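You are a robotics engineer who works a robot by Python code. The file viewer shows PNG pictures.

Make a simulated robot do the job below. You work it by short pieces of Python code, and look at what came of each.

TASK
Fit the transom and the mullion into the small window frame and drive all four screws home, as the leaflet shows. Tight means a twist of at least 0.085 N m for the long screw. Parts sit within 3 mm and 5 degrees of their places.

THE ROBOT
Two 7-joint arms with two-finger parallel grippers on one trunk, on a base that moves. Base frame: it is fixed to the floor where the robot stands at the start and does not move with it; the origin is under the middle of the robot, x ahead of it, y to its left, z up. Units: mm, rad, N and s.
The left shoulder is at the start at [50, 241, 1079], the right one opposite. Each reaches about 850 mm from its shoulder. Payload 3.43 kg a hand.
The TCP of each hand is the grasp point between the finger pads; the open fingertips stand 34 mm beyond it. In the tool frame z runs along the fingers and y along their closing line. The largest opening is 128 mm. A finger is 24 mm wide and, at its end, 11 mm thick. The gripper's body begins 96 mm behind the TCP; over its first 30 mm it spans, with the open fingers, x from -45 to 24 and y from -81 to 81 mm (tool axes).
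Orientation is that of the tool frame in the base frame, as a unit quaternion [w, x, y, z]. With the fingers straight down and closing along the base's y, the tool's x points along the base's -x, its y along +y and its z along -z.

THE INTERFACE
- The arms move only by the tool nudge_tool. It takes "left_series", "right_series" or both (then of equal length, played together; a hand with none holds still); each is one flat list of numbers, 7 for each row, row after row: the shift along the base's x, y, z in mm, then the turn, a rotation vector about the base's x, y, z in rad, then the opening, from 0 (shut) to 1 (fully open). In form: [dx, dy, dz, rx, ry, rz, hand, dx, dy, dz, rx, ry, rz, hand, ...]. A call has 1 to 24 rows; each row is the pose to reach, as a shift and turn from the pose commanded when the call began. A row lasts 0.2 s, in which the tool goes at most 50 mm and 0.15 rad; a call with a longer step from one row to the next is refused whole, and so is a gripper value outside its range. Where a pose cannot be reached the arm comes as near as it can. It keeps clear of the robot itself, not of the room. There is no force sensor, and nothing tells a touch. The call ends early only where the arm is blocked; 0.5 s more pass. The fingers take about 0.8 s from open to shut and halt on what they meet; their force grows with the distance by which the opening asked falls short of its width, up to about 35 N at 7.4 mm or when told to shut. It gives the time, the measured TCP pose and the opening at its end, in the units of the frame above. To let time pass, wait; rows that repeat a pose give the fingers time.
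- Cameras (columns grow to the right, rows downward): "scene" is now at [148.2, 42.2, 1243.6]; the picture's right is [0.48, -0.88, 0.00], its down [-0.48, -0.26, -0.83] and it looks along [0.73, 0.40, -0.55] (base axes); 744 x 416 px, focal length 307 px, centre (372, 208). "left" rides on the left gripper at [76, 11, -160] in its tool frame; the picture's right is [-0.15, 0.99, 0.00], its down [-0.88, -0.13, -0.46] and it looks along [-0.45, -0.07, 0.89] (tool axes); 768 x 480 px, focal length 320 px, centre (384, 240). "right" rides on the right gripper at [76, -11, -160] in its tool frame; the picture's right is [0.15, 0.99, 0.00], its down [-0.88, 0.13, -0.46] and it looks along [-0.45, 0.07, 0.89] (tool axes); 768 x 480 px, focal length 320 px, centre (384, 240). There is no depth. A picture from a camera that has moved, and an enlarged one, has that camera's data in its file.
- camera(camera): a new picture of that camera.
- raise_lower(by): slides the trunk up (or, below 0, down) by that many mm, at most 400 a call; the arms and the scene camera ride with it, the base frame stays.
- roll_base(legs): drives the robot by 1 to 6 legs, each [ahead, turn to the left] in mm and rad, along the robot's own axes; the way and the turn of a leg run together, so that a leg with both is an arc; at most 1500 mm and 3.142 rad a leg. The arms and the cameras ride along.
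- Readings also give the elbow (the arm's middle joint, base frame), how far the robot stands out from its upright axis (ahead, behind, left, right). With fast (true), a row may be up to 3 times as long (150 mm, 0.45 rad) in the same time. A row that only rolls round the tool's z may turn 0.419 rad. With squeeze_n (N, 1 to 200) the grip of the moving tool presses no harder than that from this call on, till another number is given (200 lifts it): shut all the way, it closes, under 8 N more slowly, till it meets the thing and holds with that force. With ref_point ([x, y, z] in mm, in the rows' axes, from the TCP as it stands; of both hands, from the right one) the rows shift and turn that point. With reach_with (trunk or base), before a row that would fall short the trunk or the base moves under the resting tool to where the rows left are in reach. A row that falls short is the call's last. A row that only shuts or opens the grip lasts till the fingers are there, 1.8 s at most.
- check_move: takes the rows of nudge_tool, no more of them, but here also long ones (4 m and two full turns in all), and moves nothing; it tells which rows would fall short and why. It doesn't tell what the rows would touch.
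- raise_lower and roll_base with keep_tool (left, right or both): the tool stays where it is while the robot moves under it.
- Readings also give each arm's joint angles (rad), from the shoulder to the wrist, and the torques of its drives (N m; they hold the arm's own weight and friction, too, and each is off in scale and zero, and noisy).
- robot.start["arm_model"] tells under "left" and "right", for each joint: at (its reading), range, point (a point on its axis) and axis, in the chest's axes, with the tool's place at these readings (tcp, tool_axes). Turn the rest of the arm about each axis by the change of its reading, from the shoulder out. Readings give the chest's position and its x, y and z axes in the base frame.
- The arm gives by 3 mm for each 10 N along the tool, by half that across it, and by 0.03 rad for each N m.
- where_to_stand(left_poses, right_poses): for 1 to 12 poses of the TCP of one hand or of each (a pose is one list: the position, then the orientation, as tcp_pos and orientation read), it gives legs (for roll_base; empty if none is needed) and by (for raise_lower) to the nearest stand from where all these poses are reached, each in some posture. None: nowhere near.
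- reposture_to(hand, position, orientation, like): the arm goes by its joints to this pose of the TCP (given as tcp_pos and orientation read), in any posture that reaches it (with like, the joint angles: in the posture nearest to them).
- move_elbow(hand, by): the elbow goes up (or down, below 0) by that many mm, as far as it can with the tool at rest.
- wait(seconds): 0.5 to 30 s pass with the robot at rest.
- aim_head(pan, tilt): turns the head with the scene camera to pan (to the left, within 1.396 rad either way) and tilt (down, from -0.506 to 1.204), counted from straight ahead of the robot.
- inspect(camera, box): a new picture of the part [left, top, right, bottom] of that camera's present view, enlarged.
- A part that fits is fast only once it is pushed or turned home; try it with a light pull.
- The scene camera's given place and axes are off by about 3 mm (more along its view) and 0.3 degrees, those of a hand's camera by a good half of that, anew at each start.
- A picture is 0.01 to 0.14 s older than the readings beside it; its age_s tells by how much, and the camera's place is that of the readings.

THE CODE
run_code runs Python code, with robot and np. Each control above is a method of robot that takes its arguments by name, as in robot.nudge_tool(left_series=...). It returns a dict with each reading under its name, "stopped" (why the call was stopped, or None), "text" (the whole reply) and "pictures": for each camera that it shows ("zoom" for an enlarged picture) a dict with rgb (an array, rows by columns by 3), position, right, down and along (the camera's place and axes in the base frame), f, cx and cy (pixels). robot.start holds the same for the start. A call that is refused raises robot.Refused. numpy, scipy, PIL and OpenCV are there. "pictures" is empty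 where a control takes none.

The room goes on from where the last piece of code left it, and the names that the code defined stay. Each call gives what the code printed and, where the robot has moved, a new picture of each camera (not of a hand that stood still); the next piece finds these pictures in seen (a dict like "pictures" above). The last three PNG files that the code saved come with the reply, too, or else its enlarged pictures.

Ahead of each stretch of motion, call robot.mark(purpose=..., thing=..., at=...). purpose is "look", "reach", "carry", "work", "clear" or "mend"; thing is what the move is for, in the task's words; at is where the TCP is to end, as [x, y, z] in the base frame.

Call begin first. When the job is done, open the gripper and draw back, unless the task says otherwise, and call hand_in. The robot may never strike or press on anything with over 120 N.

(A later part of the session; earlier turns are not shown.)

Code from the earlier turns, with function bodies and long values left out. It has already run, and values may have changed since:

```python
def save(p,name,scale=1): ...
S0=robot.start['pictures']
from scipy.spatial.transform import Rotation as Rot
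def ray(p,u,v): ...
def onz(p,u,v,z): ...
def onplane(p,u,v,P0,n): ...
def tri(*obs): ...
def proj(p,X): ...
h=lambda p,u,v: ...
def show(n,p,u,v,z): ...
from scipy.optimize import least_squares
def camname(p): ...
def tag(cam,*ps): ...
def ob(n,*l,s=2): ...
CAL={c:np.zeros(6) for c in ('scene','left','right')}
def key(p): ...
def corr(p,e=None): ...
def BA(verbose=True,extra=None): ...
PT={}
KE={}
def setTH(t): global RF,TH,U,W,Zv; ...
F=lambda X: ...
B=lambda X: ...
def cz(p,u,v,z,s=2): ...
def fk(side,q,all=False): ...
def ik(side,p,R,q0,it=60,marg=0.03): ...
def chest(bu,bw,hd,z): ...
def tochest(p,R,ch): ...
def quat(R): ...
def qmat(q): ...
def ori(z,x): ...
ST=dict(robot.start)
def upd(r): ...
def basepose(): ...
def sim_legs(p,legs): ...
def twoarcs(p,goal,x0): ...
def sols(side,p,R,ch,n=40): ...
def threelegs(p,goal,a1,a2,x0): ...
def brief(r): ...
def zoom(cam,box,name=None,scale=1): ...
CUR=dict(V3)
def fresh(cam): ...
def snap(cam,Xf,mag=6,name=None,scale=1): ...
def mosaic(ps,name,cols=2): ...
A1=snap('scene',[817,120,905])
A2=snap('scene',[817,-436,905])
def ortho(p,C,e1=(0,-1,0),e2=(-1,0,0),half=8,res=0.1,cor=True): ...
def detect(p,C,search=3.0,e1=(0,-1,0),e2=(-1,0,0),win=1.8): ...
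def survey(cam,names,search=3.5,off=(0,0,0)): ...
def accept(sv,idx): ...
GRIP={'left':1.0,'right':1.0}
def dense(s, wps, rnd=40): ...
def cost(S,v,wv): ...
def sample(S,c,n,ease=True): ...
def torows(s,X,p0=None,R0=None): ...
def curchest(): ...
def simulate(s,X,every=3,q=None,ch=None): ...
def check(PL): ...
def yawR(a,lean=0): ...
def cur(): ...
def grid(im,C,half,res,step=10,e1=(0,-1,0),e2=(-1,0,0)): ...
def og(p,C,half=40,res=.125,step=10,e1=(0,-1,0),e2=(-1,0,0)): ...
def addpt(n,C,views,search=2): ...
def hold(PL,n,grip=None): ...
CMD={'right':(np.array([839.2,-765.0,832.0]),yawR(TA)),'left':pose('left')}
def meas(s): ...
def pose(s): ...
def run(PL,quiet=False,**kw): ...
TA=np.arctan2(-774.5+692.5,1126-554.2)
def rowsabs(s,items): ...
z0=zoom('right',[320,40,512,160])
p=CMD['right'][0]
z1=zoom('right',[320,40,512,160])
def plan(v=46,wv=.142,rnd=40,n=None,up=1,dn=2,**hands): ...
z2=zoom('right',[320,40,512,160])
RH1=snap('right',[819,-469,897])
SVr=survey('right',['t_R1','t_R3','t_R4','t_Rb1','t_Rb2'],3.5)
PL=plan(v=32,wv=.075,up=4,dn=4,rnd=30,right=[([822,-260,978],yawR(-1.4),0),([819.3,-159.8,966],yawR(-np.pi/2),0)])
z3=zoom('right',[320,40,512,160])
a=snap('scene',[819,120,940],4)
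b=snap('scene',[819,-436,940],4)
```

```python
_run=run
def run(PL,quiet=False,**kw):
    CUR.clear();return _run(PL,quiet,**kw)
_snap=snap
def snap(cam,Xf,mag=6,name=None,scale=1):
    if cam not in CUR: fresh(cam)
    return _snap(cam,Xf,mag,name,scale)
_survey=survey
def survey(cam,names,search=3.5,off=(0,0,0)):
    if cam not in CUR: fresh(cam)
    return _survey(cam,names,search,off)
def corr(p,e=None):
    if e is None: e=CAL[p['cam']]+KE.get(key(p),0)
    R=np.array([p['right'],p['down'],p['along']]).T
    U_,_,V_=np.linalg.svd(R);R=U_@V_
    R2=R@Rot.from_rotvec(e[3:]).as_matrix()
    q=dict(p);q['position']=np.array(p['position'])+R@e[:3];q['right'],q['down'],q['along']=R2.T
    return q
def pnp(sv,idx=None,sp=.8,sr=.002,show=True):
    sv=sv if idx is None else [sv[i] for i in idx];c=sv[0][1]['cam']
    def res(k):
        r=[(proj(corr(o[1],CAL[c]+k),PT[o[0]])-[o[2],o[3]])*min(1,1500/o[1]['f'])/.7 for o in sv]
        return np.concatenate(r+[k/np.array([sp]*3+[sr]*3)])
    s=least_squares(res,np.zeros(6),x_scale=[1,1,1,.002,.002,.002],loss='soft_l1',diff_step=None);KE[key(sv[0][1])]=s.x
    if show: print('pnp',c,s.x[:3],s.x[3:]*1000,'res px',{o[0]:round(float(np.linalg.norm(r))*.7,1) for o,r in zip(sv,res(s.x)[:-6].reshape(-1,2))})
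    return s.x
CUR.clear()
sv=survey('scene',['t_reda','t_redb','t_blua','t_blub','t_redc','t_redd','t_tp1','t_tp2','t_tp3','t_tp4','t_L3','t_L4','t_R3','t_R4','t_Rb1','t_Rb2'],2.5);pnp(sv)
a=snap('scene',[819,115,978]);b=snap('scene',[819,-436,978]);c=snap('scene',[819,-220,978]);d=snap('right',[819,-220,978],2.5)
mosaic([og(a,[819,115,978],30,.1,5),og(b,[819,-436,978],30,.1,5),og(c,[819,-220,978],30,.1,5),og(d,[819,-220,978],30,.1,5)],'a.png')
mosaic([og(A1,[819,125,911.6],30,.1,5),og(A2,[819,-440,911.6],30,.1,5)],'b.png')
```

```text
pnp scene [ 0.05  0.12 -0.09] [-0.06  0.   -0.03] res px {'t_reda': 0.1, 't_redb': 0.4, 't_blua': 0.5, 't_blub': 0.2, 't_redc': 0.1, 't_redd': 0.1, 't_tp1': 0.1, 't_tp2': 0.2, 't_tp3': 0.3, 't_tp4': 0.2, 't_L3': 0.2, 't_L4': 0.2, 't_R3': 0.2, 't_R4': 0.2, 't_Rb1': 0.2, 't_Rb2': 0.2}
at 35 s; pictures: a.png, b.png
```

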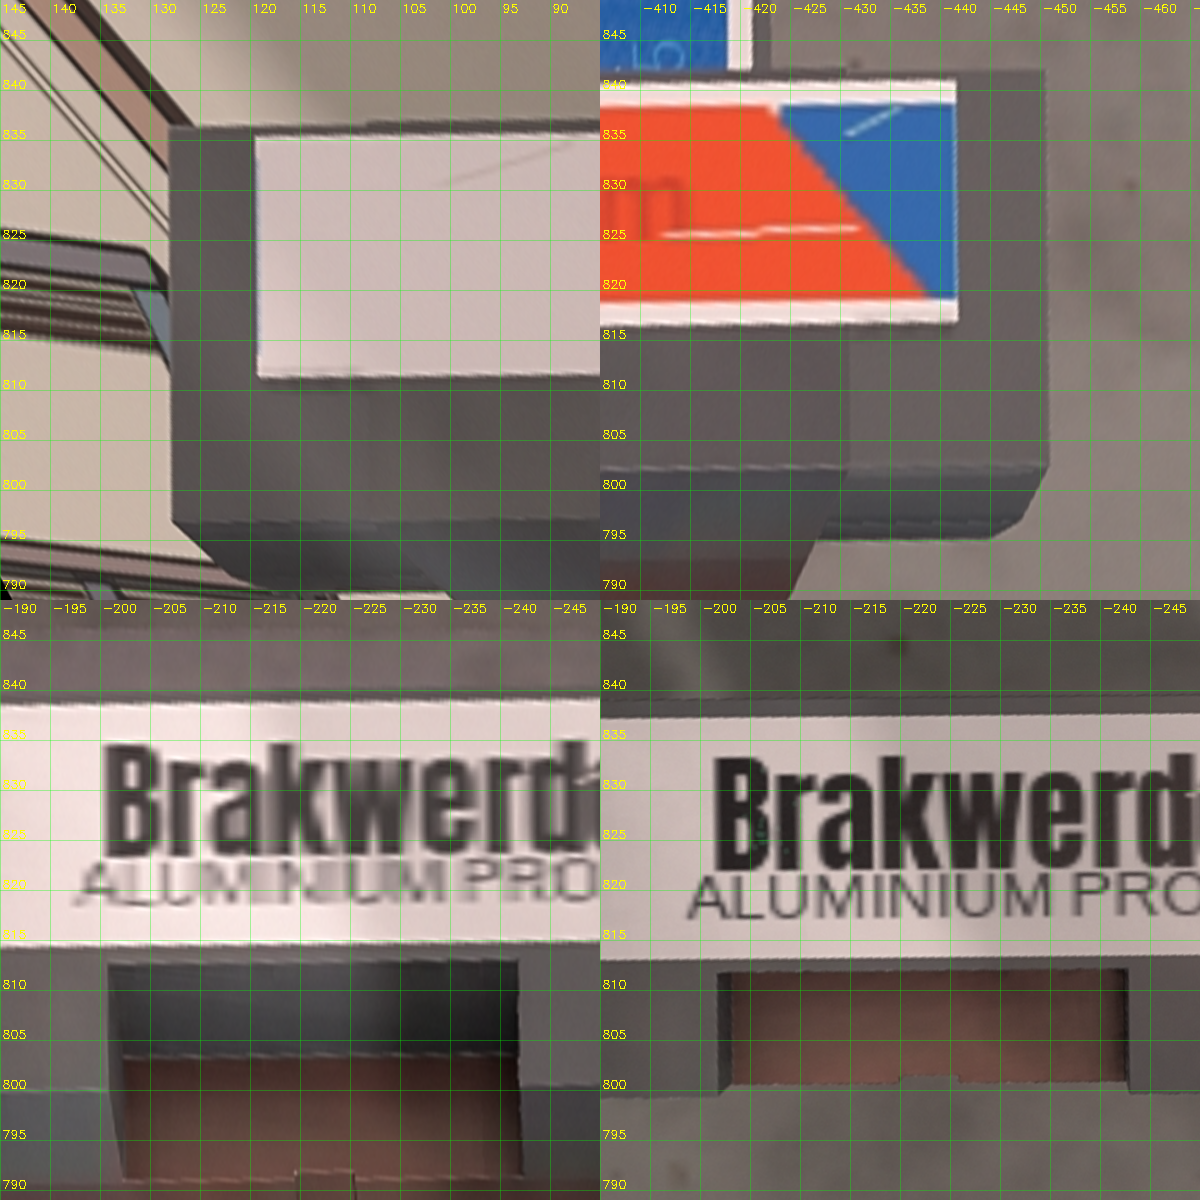

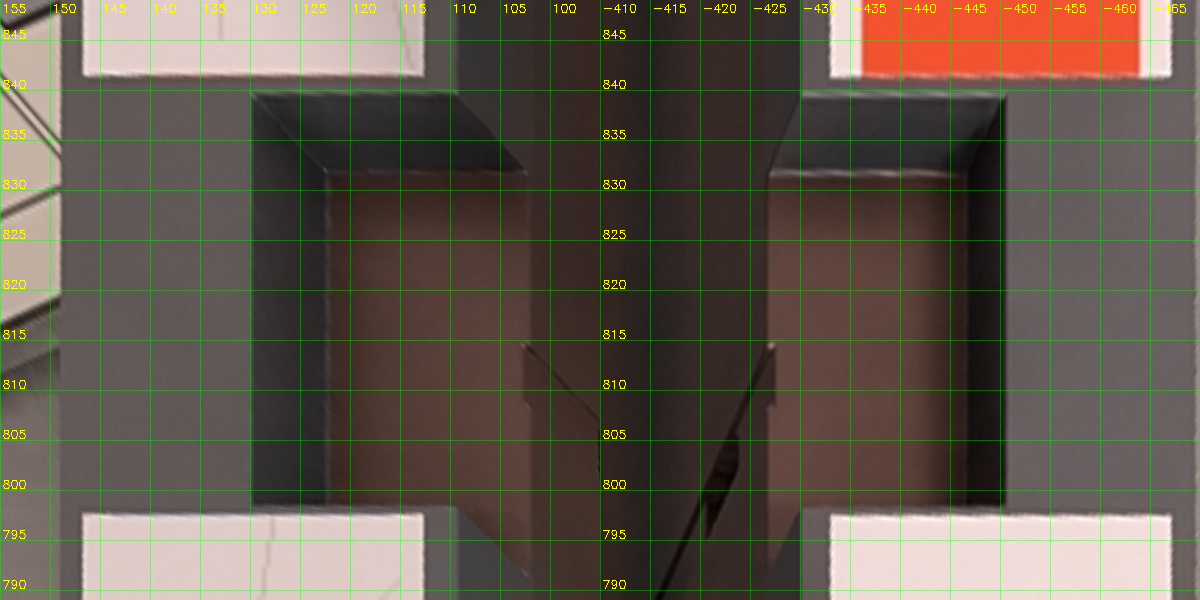

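```python
R1=yawR(-np.pi/2-.0088)
X=rowsabs('right',[([819.6,-158.5,964],R1,0)]+[([819.6,-158.5,z],R1,0) for z in (960,955,949,941,932,923,915,910,908)])
r=run({'right':X})
sv=survey('scene',['t_reda','t_redb','t_blua','t_blub','t_redc','t_redd','t_tp1','t_tp2','t_tp3','t_tp4','t_L3','t_L4','t_R3','t_R4','t_Rb1','t_Rb2'],2.5);pnp(sv)
zz=920.6
a=snap('scene',[819,115,zz]);b=snap('scene',[819,-436,zz]);c=snap('scene',[819,-220,zz]);d=snap('right',[819,-220,zz],2.5)
mosaic([og(a,[819,115,zz],30,.1,5),og(b,[819,-436,zz],30,.1,5),og(c,[819,-220,zz],30,.1,5),og(d,[819,-220,zz],30,.1,5)],'a.png')
mosaic([a,b],'b.png')
```

```text
t 37.5 stopped None base [ 301.49 -257.91    0.04] chest z 1078.8 out [588.0, 280.0, 526.0, 302.0]
left tcp [ 484.26  -13.2  1209.5 ] z [-0.0, -0.002, -1.0] x [-0.999, -0.039, 0.0] gap 128.1 elb [ 318.06  194.97 1304.9 ]
   q [0.108, 2.339, 0.955, 1.873, -0.367, 1.995, -2.166] tq [2.01, 5.51, 1.68, -4.4, 0.07, 0.01, 0.0]
right tcp [ 819.22 -157.42  905.6 ] z [0.0, 0.0, -1.0] x [-0.005, -1.0, 0.0] gap 39.7 elb [ 638.82 -395.43 1175.2 ]
   q [1.929, -0.236, -2.046, 0.836, -0.935, 1.426, 2.552] tq [18.62, 3.36, 4.96, -3.98, -0.01, -0.07, -0.08]
  > right joints allow a turn about the tool's z of: [0.524, -5.585]
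right meas-cmd [-0.38  1.08 -2.4 ] [0.   0.   4.11]
pnp scene [ 0.01  0.08 -0.08] [-0.13  0.05  0.01] res px {'t_reda': 0.1, 't_redb': 0.5, 't_blua': 0.4, 't_blub': 0.2, 't_redc': 0.1, 't_redd': 0.1, 't_tp1': 0.1, 't_tp2': 0.1, 't_tp3': 0.2, 't_tp4': 0.1, 't_L3': 0.3, 't_L4': 0.3, 't_R3': 0.3, 't_R4': 0.2, 't_Rb1': 0.3, 't_Rb2': 0.2}
at 38 s; pictures: scene, right, a.png, b.png
```

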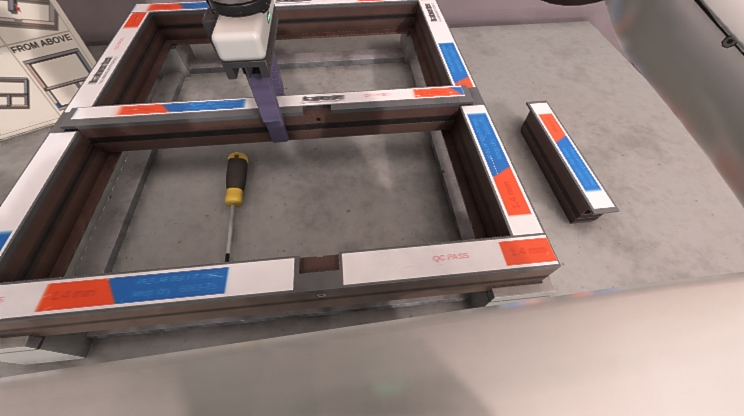

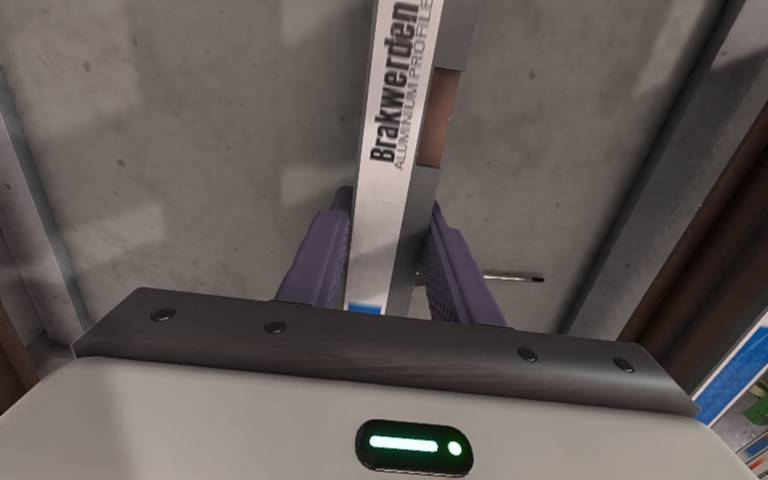

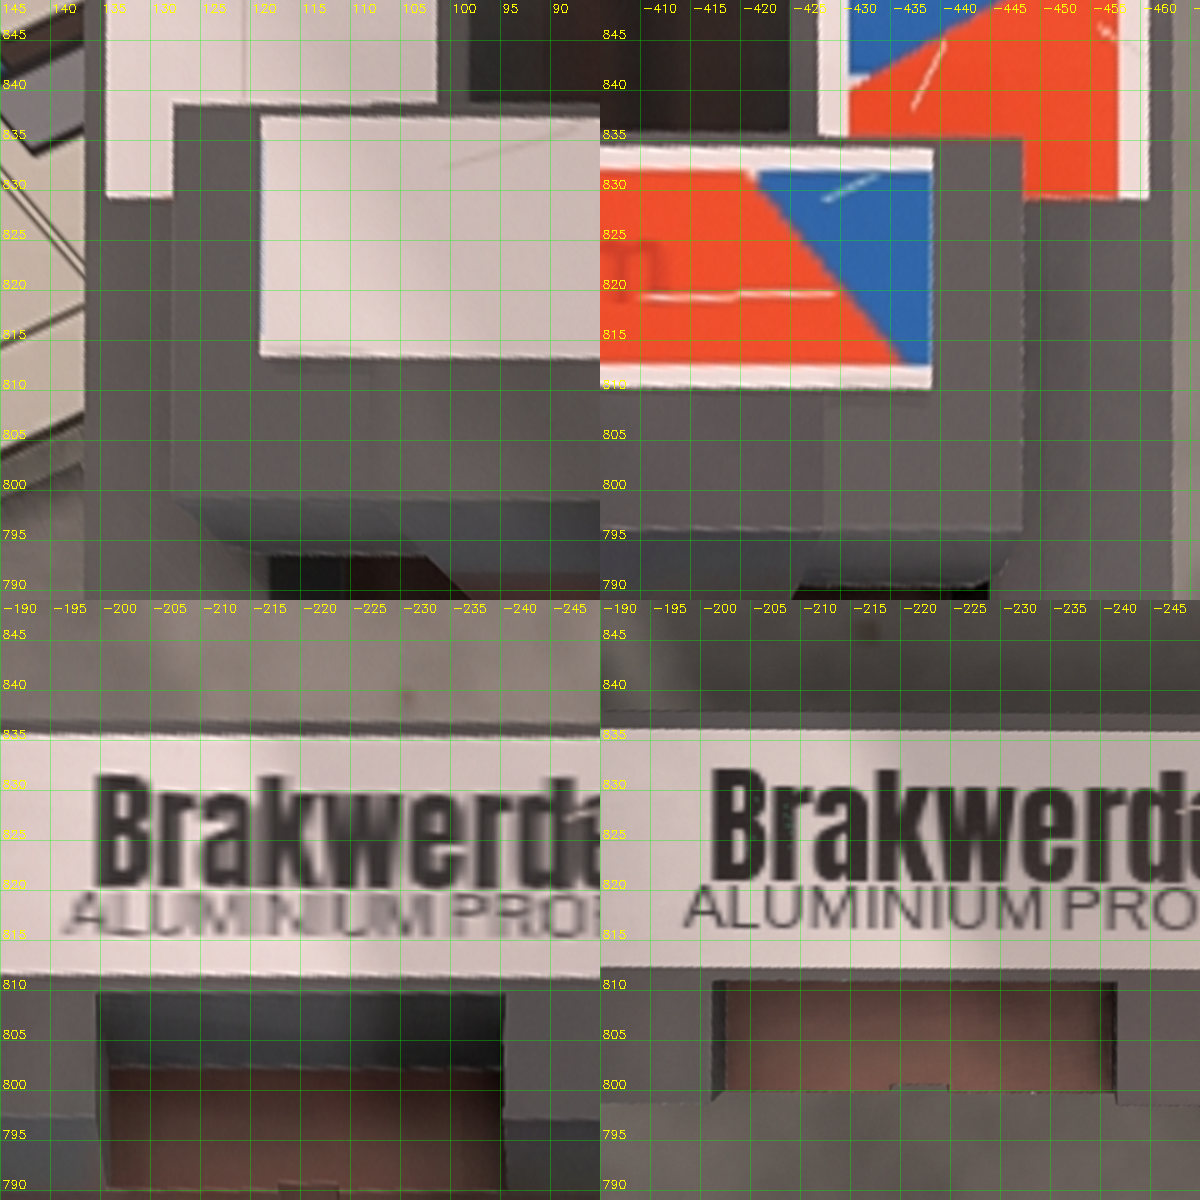

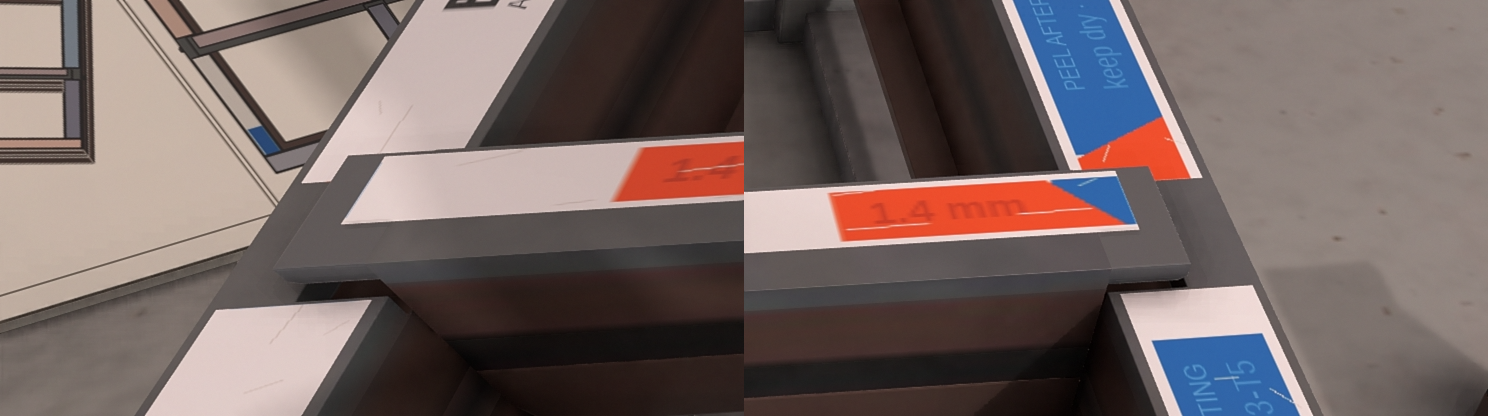

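```python
R1=yawR(-np.pi/2-.0038)
r=run({'right':rowsabs('right',[([820.3,-158.5,908],R1,0),([820.3,-158.5,907.5],R1,0),([820.3,-158.5,906],R1,0)])})
def endlook(zz):
    sv=survey('scene',['t_reda','t_blua','t_blub','t_redc','t_redd','t_tp1','t_tp3','t_L3','t_L4','t_R3','t_R4','t_Rb1','t_Rb2'],2.5);pnp(sv,show=False)
    a=snap('scene',[819,115,zz]);b=snap('scene',[819,-436,zz]);c=snap('scene',[819,-220,zz]);d=snap('right',[819,-220,zz],2.5)
    mosaic([og(a,[819,115,zz],30,.1,5),og(b,[819,-436,zz],30,.1,5),og(c,[819,-220,zz],30,.1,5),og(d,[819,-220,zz],30,.1,5)],'a.png')
    mosaic([a,b],'b.png')
endlook(917.6)
```

```text
t 38.5 stopped None base [ 301.49 -257.91    0.04] chest z 1078.8 out [589.0, 280.0, 526.0, 302.0]
left tcp [ 484.26  -13.2  1209.5 ] z [-0.0, -0.002, -1.0] x [-0.999, -0.039, 0.0] gap 128.1 elb [ 318.06  194.97 1304.9 ]
   q [0.108, 2.339, 0.955, 1.873, -0.367, 1.995, -2.166] tq [2.01, 5.3, 1.58, -4.39, 0.06, 0.03, -0.01]
right tcp [ 820.06 -157.04  905.7 ] z [0.0, 0.0, -1.0] x [-0.005, -1.0, 0.0] gap 39.7 elb [ 639.4  -394.14 1172.  ]
   q [1.923, -0.237, -2.047, 0.831, -0.935, 1.426, 2.55] tq [19.25, 3.68, 4.93, -3.78, 0.03, -0.03, -0.11]
  > right joints allow a turn about the tool's z of: [0.524, -5.585]
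right meas-cmd [-0.24  1.46 -0.3 ] [ 0.    0.   -0.89]
at 39 s; pictures: scene, a.png, b.png
```

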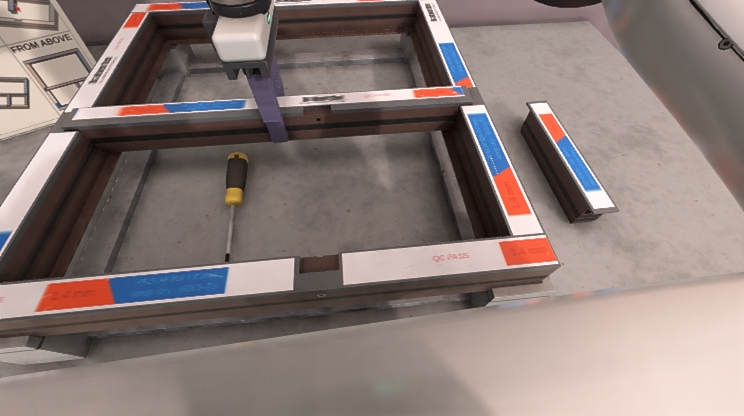

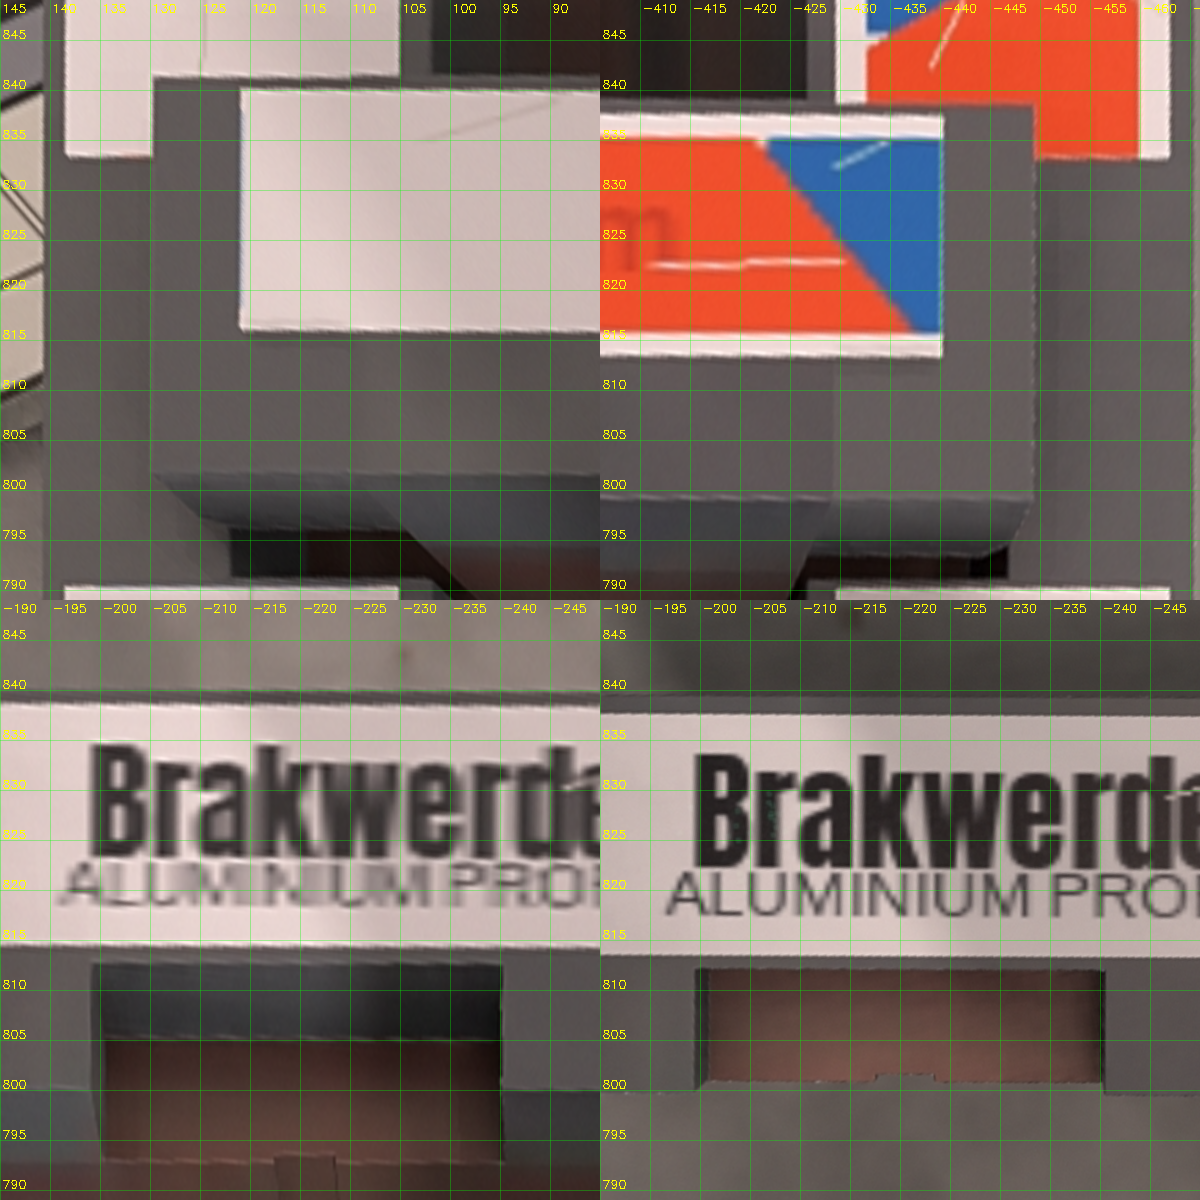

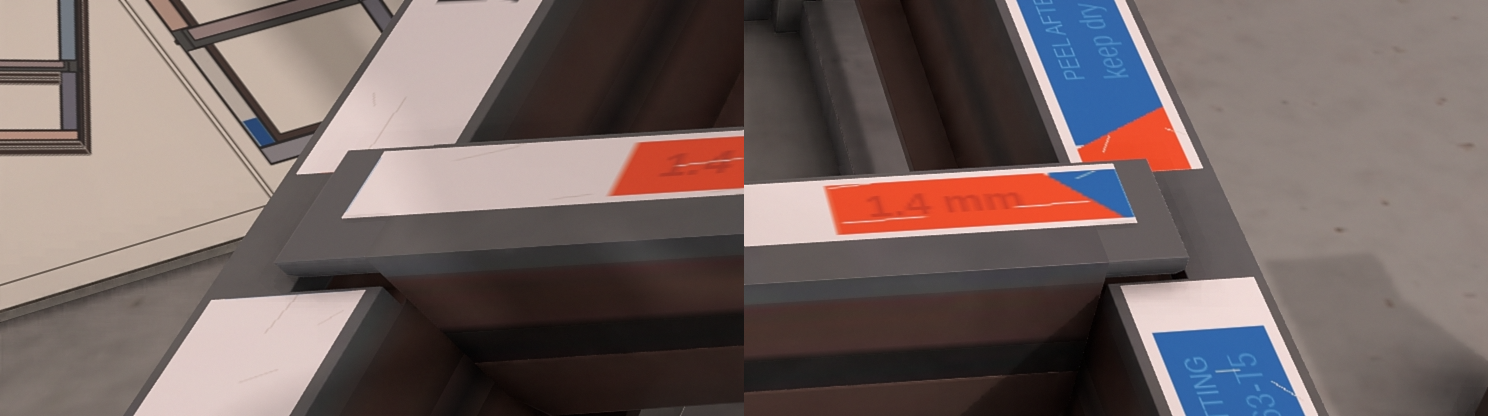

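```python
R1=yawR(-np.pi/2-.001)
r=run({'right':rowsabs('right',[([820.0,-158.7,z],R1,0) for z in (905,903,901,899,897.5)])})
endlook(911.6)
```

```text
t 39.8 stopped None base [ 301.07 -258.3     0.04] chest z 1078.8 out [588.0, 280.0, 526.0, 303.0]
left tcp [ 483.93  -13.62 1209.7 ] z [-0.0, -0.002, -1.0] x [-0.999, -0.039, 0.0] gap 128.1 elb [ 318.06  194.97 1304.9 ]
   q [0.108, 2.339, 0.955, 1.873, -0.367, 1.995, -2.166] tq [2.03, 5.07, 1.66, -4.32, 0.08, 0.01, -0.01]
right tcp [ 819.92 -158.25  897.6 ] z [0.0, 0.0, -1.0] x [0.001, -1.0, 0.0] gap 39.7 elb [ 637.   -395.21 1168.4 ]
   q [1.911, -0.239, -2.051, 0.833, -0.942, 1.415, 2.545] tq [17.69, 2.4, 5.18, -4.02, 0.08, -0.62, -0.28]
  > right joints allow a turn about the tool's z of: [0.524, -5.585]
right meas-cmd [-0.08  0.45  0.1 ] [0.   0.   1.91]
at 40 s; pictures: scene, right, a.png, b.png
```

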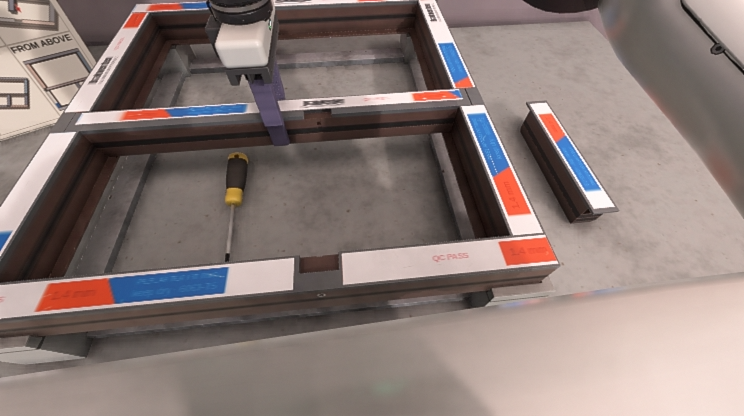

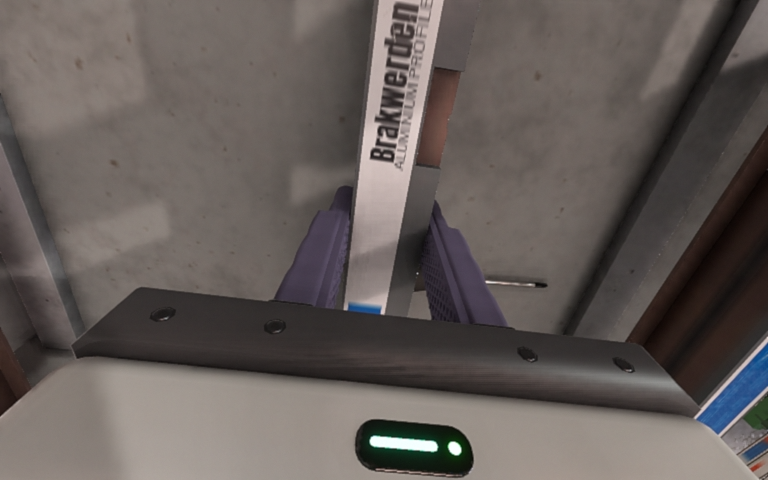

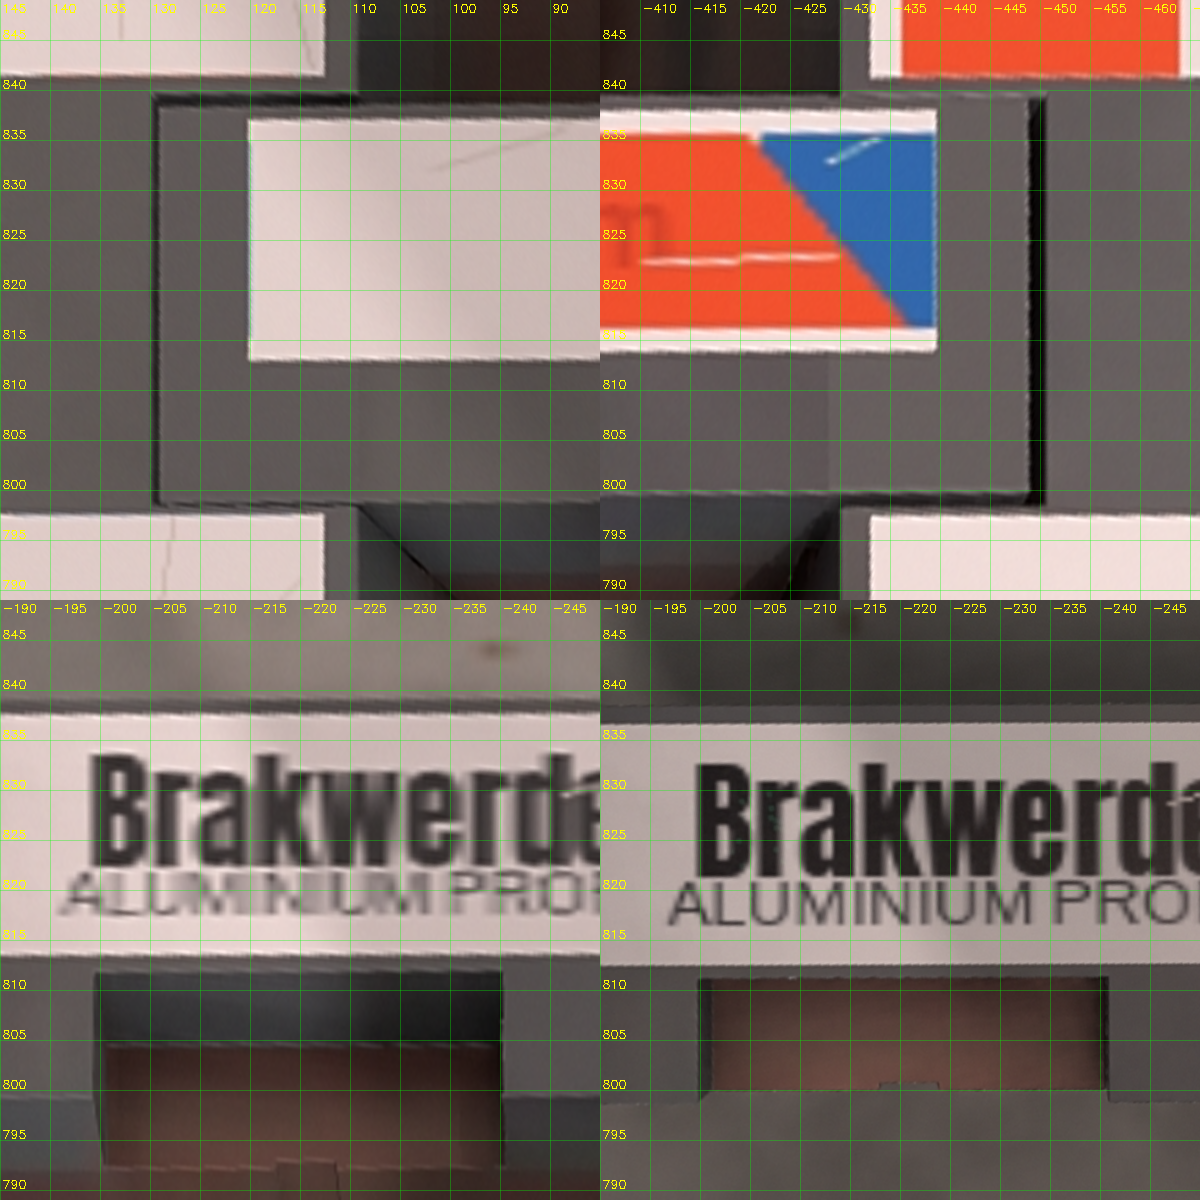

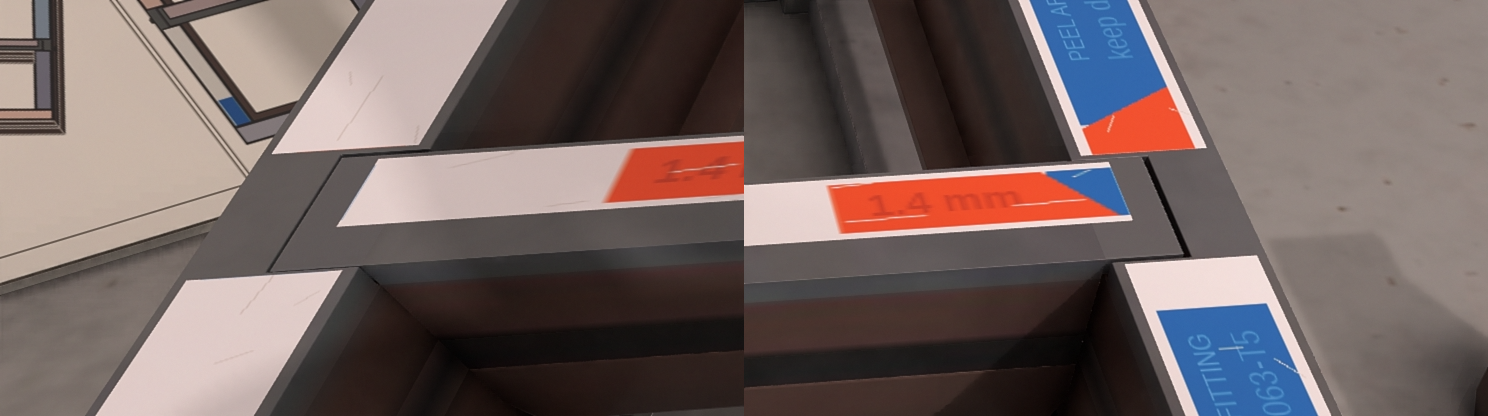

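```python
def rollR(R,a): return R@Rot.from_rotvec([0,0,a]).as_matrix()
def chain(s,ch,q,wps,p0,R0,every=4):
    old=CMD[s];CMD[s]=(np.array(p0,float),R0);X=plan(**{s:wps})[s];CMD[s]=old
    return simulate(s,X,every,np.array(q),ch)
ch2=chest(300,230,0,1079)
def carry_to(s,ch):
    c0=curchest();p,R=tochest(B(CMD[s][0]),CMD[s][1],c0);return F(ch[0]+ch[1]@p),ch[1]@R
p,R=carry_to('left',ch2);print(p)
print('left pick');q=chain('left',ch2,ST['left_joint angles'],[([600,400,1150],yawR(np.pi+.5),25),([629,361,1000],yawR(np.pi*1.5),25),([629,361,867],None,25)],p,R)
print('left hole');q=chain('left',ch2,q,[([629,361,950],None,0),([819,240,897],ori([0,-1,0],[0,0,-1]),0),([819,185,897],None,0)],[629,361,867],yawR(np.pi*1.5))
p,R=carry_to('right',ch2);print(p)
print('right pick');q=chain('right',ch2,ST['right_joint angles'],[(p+[0,0,100],None,25),([700,100,1080],yawR(0),25),([629,321,950],yawR(np.pi/2),25),([629,321,867],None,25)],p,R)
ch3=chest(295,-450,0,1079)
print('right hole');q=chain('right',ch3,q,[([680,-500,1050],None,0),([819,-560,897],ori([0,1,0],[0,0,1]),0),([819,-505,897],None,0)],[629,-360,1080],yawR(np.pi/2))
```

```text
[ 491.91  467.97 1209.72]
left pick
3 [ 590.  406. 1153.] [-0.15  2.54  0.92  1.86 -0.48  1.68 -1.76] 0.0 elb [ 402.  635. 1338.]
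7 [ 614.  382. 1080.] [-0.35  2.54  0.98  1.99 -0.62  1.49 -1.1 ] 0.0 elb [ 450.  634. 1324.]
11 [628. 362. 997.] [-0.61  2.54  1.07  2.11 -0.85  1.34 -0.39] 0.0 elb [ 510.  633. 1290.]
15 [629. 361. 867.] [-0.98  2.54  1.04  2.24 -1.28  1.16 -0.13] 0.0 elb [ 575.  634. 1218.]
left hole
3 [647. 349. 945.] [-0.81  2.51  1.17  2.28 -1.26  1.24 -0.27] 0.0 elb [ 544.  640. 1253.]
7 [681. 328. 935.] [-0.83  2.49  1.09  2.48 -1.84  1.07 -0.29] 0.003 elb [ 545.  646. 1246.]
8 [690. 322. 933.] [-0.85  2.49  1.05  2.48 -1.99  1.02 -0.33] 0.034 elb [ 549.  646. 1241.]
9 [698. 317. 931.] [-0.87  2.48  0.99  2.48 -2.16  0.96 -0.36] 0.058 elb [ 551.  648. 1236.]
10 [707. 312. 928.] [-0.87  2.47  0.9   2.48 -2.38  0.88 -0.35] 0.073 elb [ 552.  651. 1232.]
11 [715. 306. 926.] [-0.88  2.47  0.79  2.48 -2.66  0.81 -0.29] 0.074 elb [ 552.  653. 1229.]
12 [724. 301. 924.] [-1.09  2.32  0.9   2.48 -2.83  0.82 -0.49] 0.058 elb [ 553.  688. 1170.]
13 [732. 295. 921.] [-1.12  2.23  0.94  2.48 -2.83  0.73 -0.66] 0.072 elb [ 539.  705. 1157.]
14 [741. 290. 919.] [-1.12  2.17  0.95  2.44 -2.83  0.59 -0.82] 0.127 elb [ 525.  718. 1150.]
15 [749. 284. 916.] [-1.12  2.13  0.93  2.38 -2.83  0.41 -0.97] 0.175 elb [ 515.  726. 1145.]
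16 [758. 279. 914.] [-1.12  2.1   0.92  2.3  -2.83  0.23 -1.12] 0.217 elb [ 509.  730. 1142.]
17 [766. 274. 912.] [-1.12  2.1   0.9   2.23 -2.83  0.06 -1.25] 0.254 elb [ 508.  731. 1142.]
18 [775. 268. 909.] [-1.12  2.12  0.88  2.15 -2.83 -0.09 -1.37] 0.288 elb [ 512.  728. 1143.]
19 [783. 263. 907.] [-1.12  2.54  0.44  1.99 -1.55 -0.82 -2.71] 0.034 elb [ 592.  641. 1175.]
20 [792. 257. 905.] [-1.12  2.54  0.45  1.91 -1.73 -0.83 -2.63] 0.082 elb [ 592.  641. 1176.]
21 [800. 252. 902.] [-1.12  2.54  0.46  1.85 -1.88 -0.86 -2.58] 0.135 elb [ 592.  640. 1176.]
22 [809. 247. 900.] [-1.12  2.54  0.48  1.79 -2.02 -0.89 -2.55] 0.191 elb [ 592.  640. 1176.]
23 [817. 230. 897.] [-1.12  2.54  0.53  1.75 -2.14 -0.88 -2.53] 0.262 elb [ 592.  639. 1177.]
24 [819. 200. 897.] [-1.12  2.54  0.59  1.79 -2.15 -0.81 -2.54] 0.316 elb [ 592.  638. 1177.]
25 [819. 185. 897.] [-1.12  2.54  0.62  1.81 -2.14 -0.76 -2.54] 0.341 elb [ 593.  638. 1178.]
[822.34 309.82 897.67]
right pick
3 [ 805.  280. 1009.] [ 2.1  -0.13 -1.94  0.91 -0.89  1.59  2.33] 0.0 elb [ 616.   47. 1228.]
7 [ 763.  209. 1037.] [ 2.19  0.17 -1.85  1.32 -0.94  1.59  1.9 ] 0.0 elb [ 604.  -46. 1254.]
11 [ 722.  137. 1065.] [ 2.23  0.44 -1.74  1.58 -0.97  1.69  1.41] 0.0 elb [ 580. -124. 1255.]
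15 [ 688.  137. 1058.] [ 2.19  0.49 -1.64  1.73 -0.99  1.71  0.99] 0.0 elb [ 581. -139. 1242.]
19 [ 663.  215. 1013.] [ 2.07  0.29 -1.58  1.75 -1.07  1.62  0.65] 0.0 elb [ 615.  -81. 1225.]
23 [638. 292. 967.] [ 1.96  0.06 -1.56  1.68 -1.18  1.56  0.26] 0.0 elb [ 637.   -9. 1198.]
27 [629. 321. 867.] [ 1.8  -0.05 -1.7   1.69 -1.36  1.41  0.14] 0.0 elb [ 651.   24. 1147.]
right hole
3 [ 683. -498. 1046.] [ 1.99  0.39 -1.42  1.7  -1.13  1.76 -0.18] 0.0 elb [ 612. -792. 1201.]
7 [ 733. -523.  992.] [ 1.64  0.79 -1.31  1.83 -1.16  1.33 -0.5 ] 0.0 elb [ 577. -897. 1100.]
11 [ 781. -543.  939.] [ 1.17  0.92 -1.15  1.65 -0.82  1.04 -1.13] 0.0 elb [ 534. -927. 1008.]
15 [ 819. -520.  897.] [ 0.87  0.68 -0.99  1.29 -0.49  1.11 -1.64] 0.0 elb [ 544. -874.  926.]
16 [ 819. -505.  897.] [ 0.88  0.66 -1.    1.3  -0.51  1.08 -1.63] 0.0 elb [ 548. -868.  924.]
at 40 s; pictures: none, as the robot has not moved
```

```python
robot.mark(purpose="clear", thing="transom", at=B([715,-450,1080]).tolist())
p=CMD['right'][0]
X0=rowsabs('right',[(None,None,58)])
GRIP['right']=58/128
PL=plan(rnd=25,right=[(p+[0,0,85],None,58),([715,-450,1080],yawR(.5),30)])
PL['right']=np.vstack([X0,PL['right']]);print(len(PL['right']));print(PL['right'][:6,[0,1,2,7]]);check(PL)
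r=run(PL)
```

```text
19
[[ 820.   -158.7   897.5     0.45]
 [ 820.   -158.7   920.08    0.45]
 [ 819.88 -159.03  965.22    0.45]
 [ 813.9  -175.62  988.16    0.44]
 [ 806.84 -195.22  994.72    0.43]
 [ 799.77 -214.82 1001.28    0.41]]
every row is in reach
t 44.4 stopped None base [ 301.15 -258.01    0.04] chest z 1078.6 out [494.0, 280.0, 526.0, 504.0]
left tcp [ 483.95  -13.21 1209.6 ] z [-0.0, -0.002, -1.0] x [-0.999, -0.039, 0.0] gap 128.1 elb [ 321.16  196.67 1306.  ]
   q [0.106, 2.339, 0.955, 1.871, -0.367, 1.997, -2.166] tq [2.02, 5.75, 1.73, -4.35, 0.07, 0.01, -0.01]
right tcp [ 715.73 -448.61 1080.7 ] z [0.004, 0.0, -1.0] x [0.877, 0.48, 0.004] gap 30.9 elb [ 556.86 -687.04 1223.9 ]
   q [2.236, 0.757, -1.674, 1.719, -1.038, 1.845, 0.546] tq [11.85, -1.15, 5.57, -2.62, 0.09, 0.03, -0.03]
  > right joints allow a turn about the tool's z of: [2.793, -3.491]
right meas-cmd [0.73 1.39 0.7 ] [ 0.43 -3.98  1.16]
at 44 s; pictures: scene, right
```

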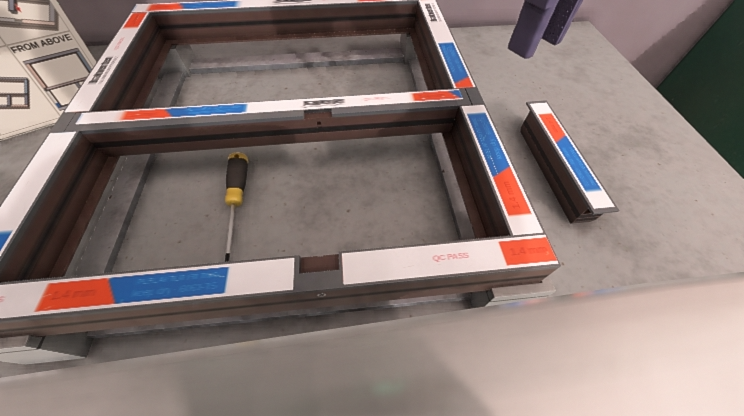

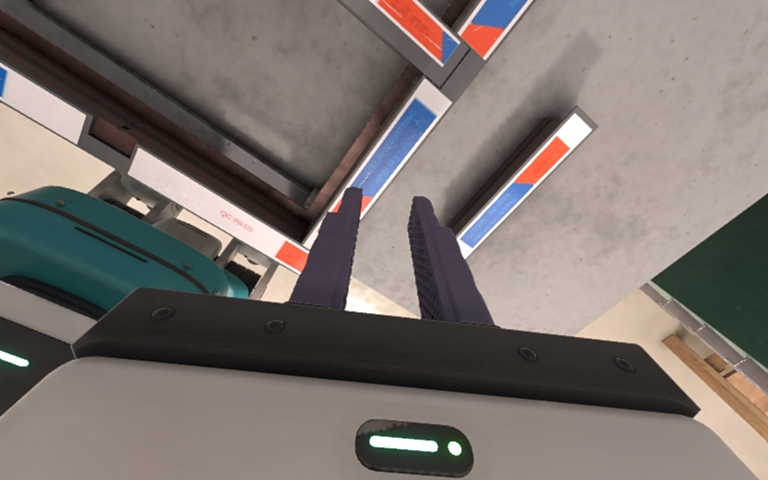

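```python
sv=survey('right',['t_blua','t_blub','t_redc','t_redd','t_tp1','t_tp2','t_tp3','t_tp4','t_R1','t_R3','t_R4','t_Rb1','t_Rb2'],3)
sv2=survey('right',['p_Mt1','p_Mt2','p_Mt3','p_Mt4'],3)
mosaic([o[4] for o in sv+sv2],'a.png',9);print([(i,o[0],np.round(o[5][:2],1).tolist()) for i,o in enumerate(sv+sv2)])
zoom('right',[0,150,300,340],'b.png',1.5)
legs=threelegs(basepose(),np.array([300,230,0.0]),-110,130,[1.1,430,-1.1]);print(legs);print(sim_legs(basepose(),legs)[::5])
print('neighbour table',cz(S0['scene'],122,232,782,1),cz(S0['scene'],222,125,782,1),cz(S0['scene'],100,185,830,1))
print('leaflet top',[F(onplane(corr(S0['scene']),215,83,B([860+k*.91,596+k*.41,0]),B([.91,.41,0]))) for k in (0,50,100)])
```

```text
[(0, 't_blub', [-0.3, -0.4]), (1, 't_redc', [0.4, 0.1]), (2, 't_redd', [0.6, 0.1]), (3, 't_tp1', [0.1, -0.5]), (4, 't_tp2', [0.0, -0.4]), (5, 't_tp3', [-0.0, -0.5]), (6, 't_tp4', [-0.1, -0.4]), (7, 't_R1', [-0.1, 0.5]), (8, 't_R3', [0.2, 0.3]), (9, 't_R4', [-0.2, 0.5]), (10, 't_Rb1', [-0.1, 0.5]), (11, 't_Rb2', [-0.1, 0.5]), (12, 'p_Mt1', [-2.4, 1.8]), (13, 'p_Mt2', [-1.5, -1.2]), (14, 'p_Mt3', [0.1, 1.0]), (15, 'p_Mt4', [-0.3, 1.0])]
[[-110.0, 1.5634830785024547], [477.03352534844305, 0.0], [130.0, -1.6014961867126443]]
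[[ 295.67 -258.44    0.12]
 [ 269.65 -266.82    0.51]
 [ 248.79 -284.48    0.9 ]
 [ 236.23 -308.75    1.29]
 [ 232.75 -306.66    1.6 ]
 [ 229.09 -187.45    1.6 ]
 [ 225.43  -68.25    1.6 ]
 [ 221.77   50.95    1.6 ]
 [ 218.9   152.81    1.52]
 [ 226.88  184.1     1.12]
 [ 246.42  209.81    0.72]
 [ 274.44  225.87    0.32]]
neighbour table [597.85 712.91 782.  ] [1359.24  961.5   782.  ] [711.79 878.5  830.  ]
leaflet top [array([ 874.75,  563.27, 1075.51]), array([ 915.28,  594.8 , 1066.26]), array([ 955.8 ,  626.34, 1057.  ])]
at 44 s; pictures: a.png, b.png
```

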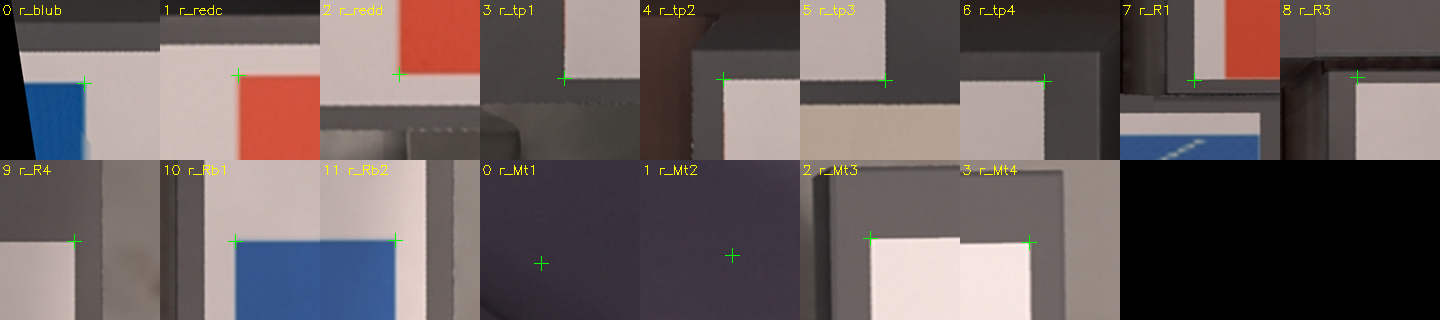

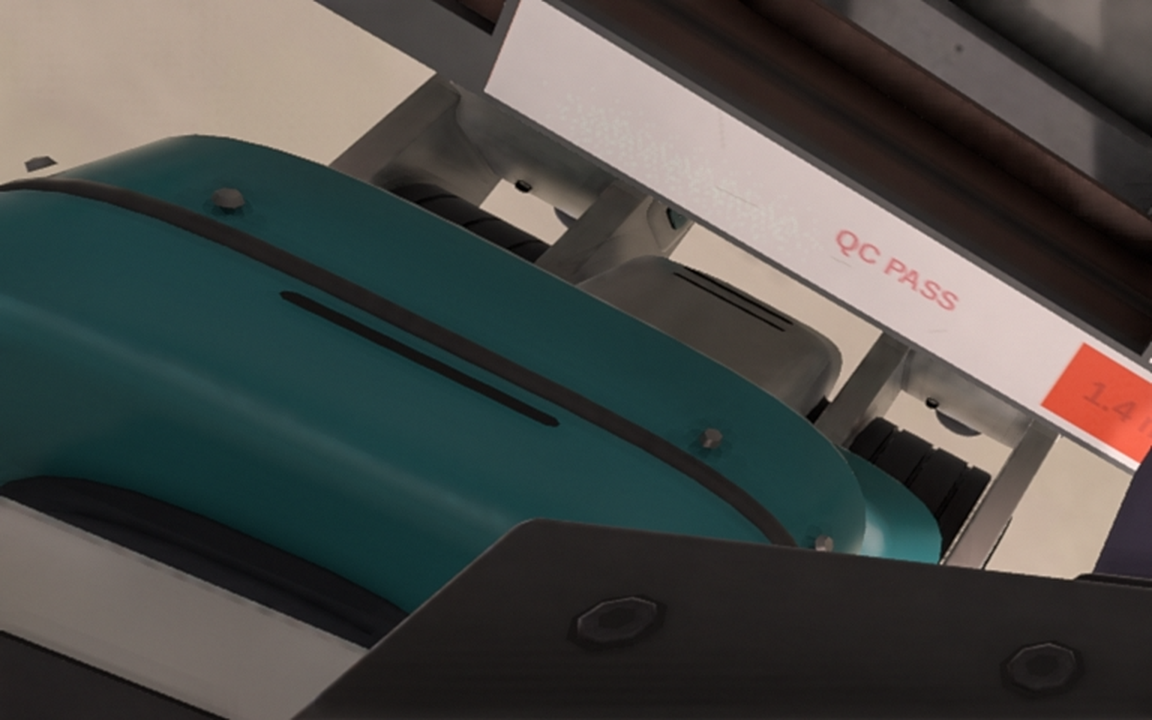

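```python
accept(sv,[0,1,2,3,4,5,6,7,9,10,11]);accept(sv2,[2,3])
def drive(legs,**kw):
    c0=curchest();CUR.clear();r=robot.roll_base(legs=legs,**kw);brief(r)
    for s in CMD: CMD[s]=meas(s)
    return r
robot.mark(purpose="reach", thing="screw for the left side", at=B([629,360,867]).tolist())
r=drive(legs)
```

```text
t 55.0 stopped None base [281.19 230.78   0.05] chest z 1079.4 out [494.0, 280.0, 526.0, 504.0]
left tcp [ 460.96  478.76 1209.5 ] z [0.0, 0.0, -1.0] x [-0.999, -0.053, 0.0] gap 128.1 elb [ 293.68  685.37 1304.7 ]
   q [0.106, 2.337, 0.955, 1.871, -0.367, 1.997, -2.166] tq [2.41, 4.96, 1.58, -4.18, 0.07, -0.02, 0.01]
right tcp [ 699.04   45.7  1079.  ] z [0.002, -0.002, -1.0] x [0.871, 0.491, 0.001] gap 30.9 elb [ 545.76 -196.44 1223.6 ]
   q [2.234, 0.756, -1.67, 1.716, -1.037, 1.848, 0.548] tq [11.51, -1.11, 5.72, -2.49, 0.02, 0.03, -0.06]
at 55 s; pictures: scene, right, left
```

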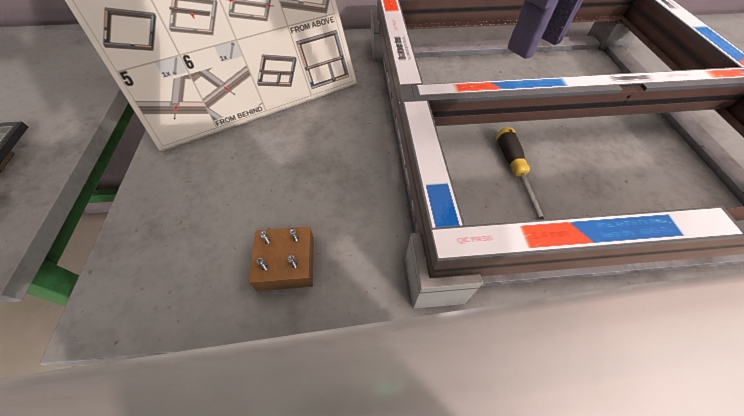

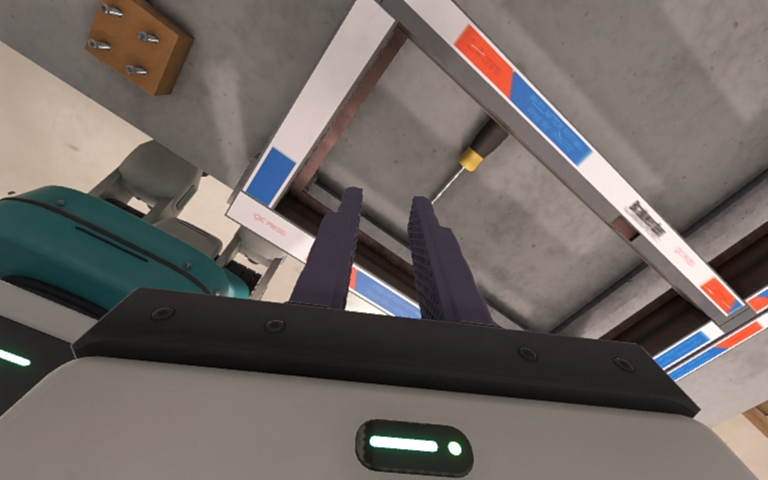

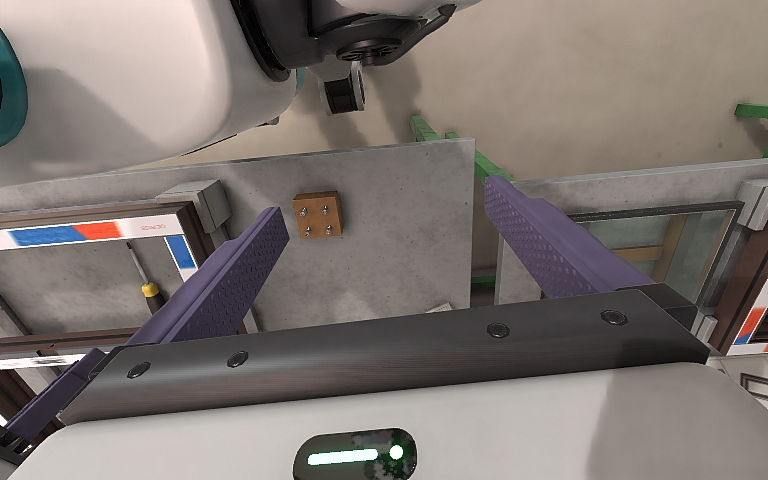

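```python
for c in('scene','left','right'): fresh(c)
FT=['t_reda','t_redb','t_blua','t_blub','t_FLt','t_tp3','t_tp4','t_L1','t_L2','t_L3','t_L4']
SV={c:survey(c,FT,3.5) for c in('scene','right','left')}
mosaic(sum([[o[4] for o in SV[c]] for c in SV],[]),'a.png',9)
for c in SV: print(c,[(i,o[0],np.round(o[5][:2],1).tolist()) for i,o in enumerate(SV[c])])
K1=snap('scene',[609,341,830]);K2=snap('left',[609,341,830]);K3=snap('right',[609,341,830]);K4=snap('scene',[819,149,896])
mosaic([K1,K2,K3,K4],'b.png')
zoom('scene',[225,0,365,100],'c.png',1.5)
```

```text
scene [(0, 't_reda', [0.2, 0.2]), (1, 't_redb', [0.4, -0.0]), (2, 't_blua', [0.2, 0.2]), (3, 't_blub', [0.3, 0.1]), (4, 't_FLt', [0.2, 0.4]), (5, 't_tp4', [0.3, 0.1]), (6, 't_L1', [0.4, 0.2]), (7, 't_L2', [-0.1, 0.6]), (8, 't_L3', [0.2, 0.2]), (9, 't_L4', [0.5, 0.0])]
right [(0, 't_reda', [-0.9, -3.4]), (1, 't_redb', [0.1, 4.3]), (2, 't_blua', [0.8, -2.3]), (3, 't_blub', [-1.8, -2.7]), (4, 't_FLt', [2.9, -1.6]), (5, 't_tp3', [-1.0, 1.4]), (6, 't_tp4', [3.0, -3.1]), (7, 't_L4', [1.9, -0.4])]
left [(0, 't_reda', [1.1, -0.4]), (1, 't_redb', [1.3, -0.8]), (2, 't_blua', [1.0, -1.3]), (3, 't_blub', [1.2, -1.5]), (4, 't_FLt', [1.1, -0.1]), (5, 't_L1', [2.8, 2.2]), (6, 't_L2', [0.7, 1.4]), (7, 't_L3', [-1.6, 2.2]), (8, 't_L4', [-0.4, -3.4])]
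at 55 s; pictures: a.png, b.png, c.png
```

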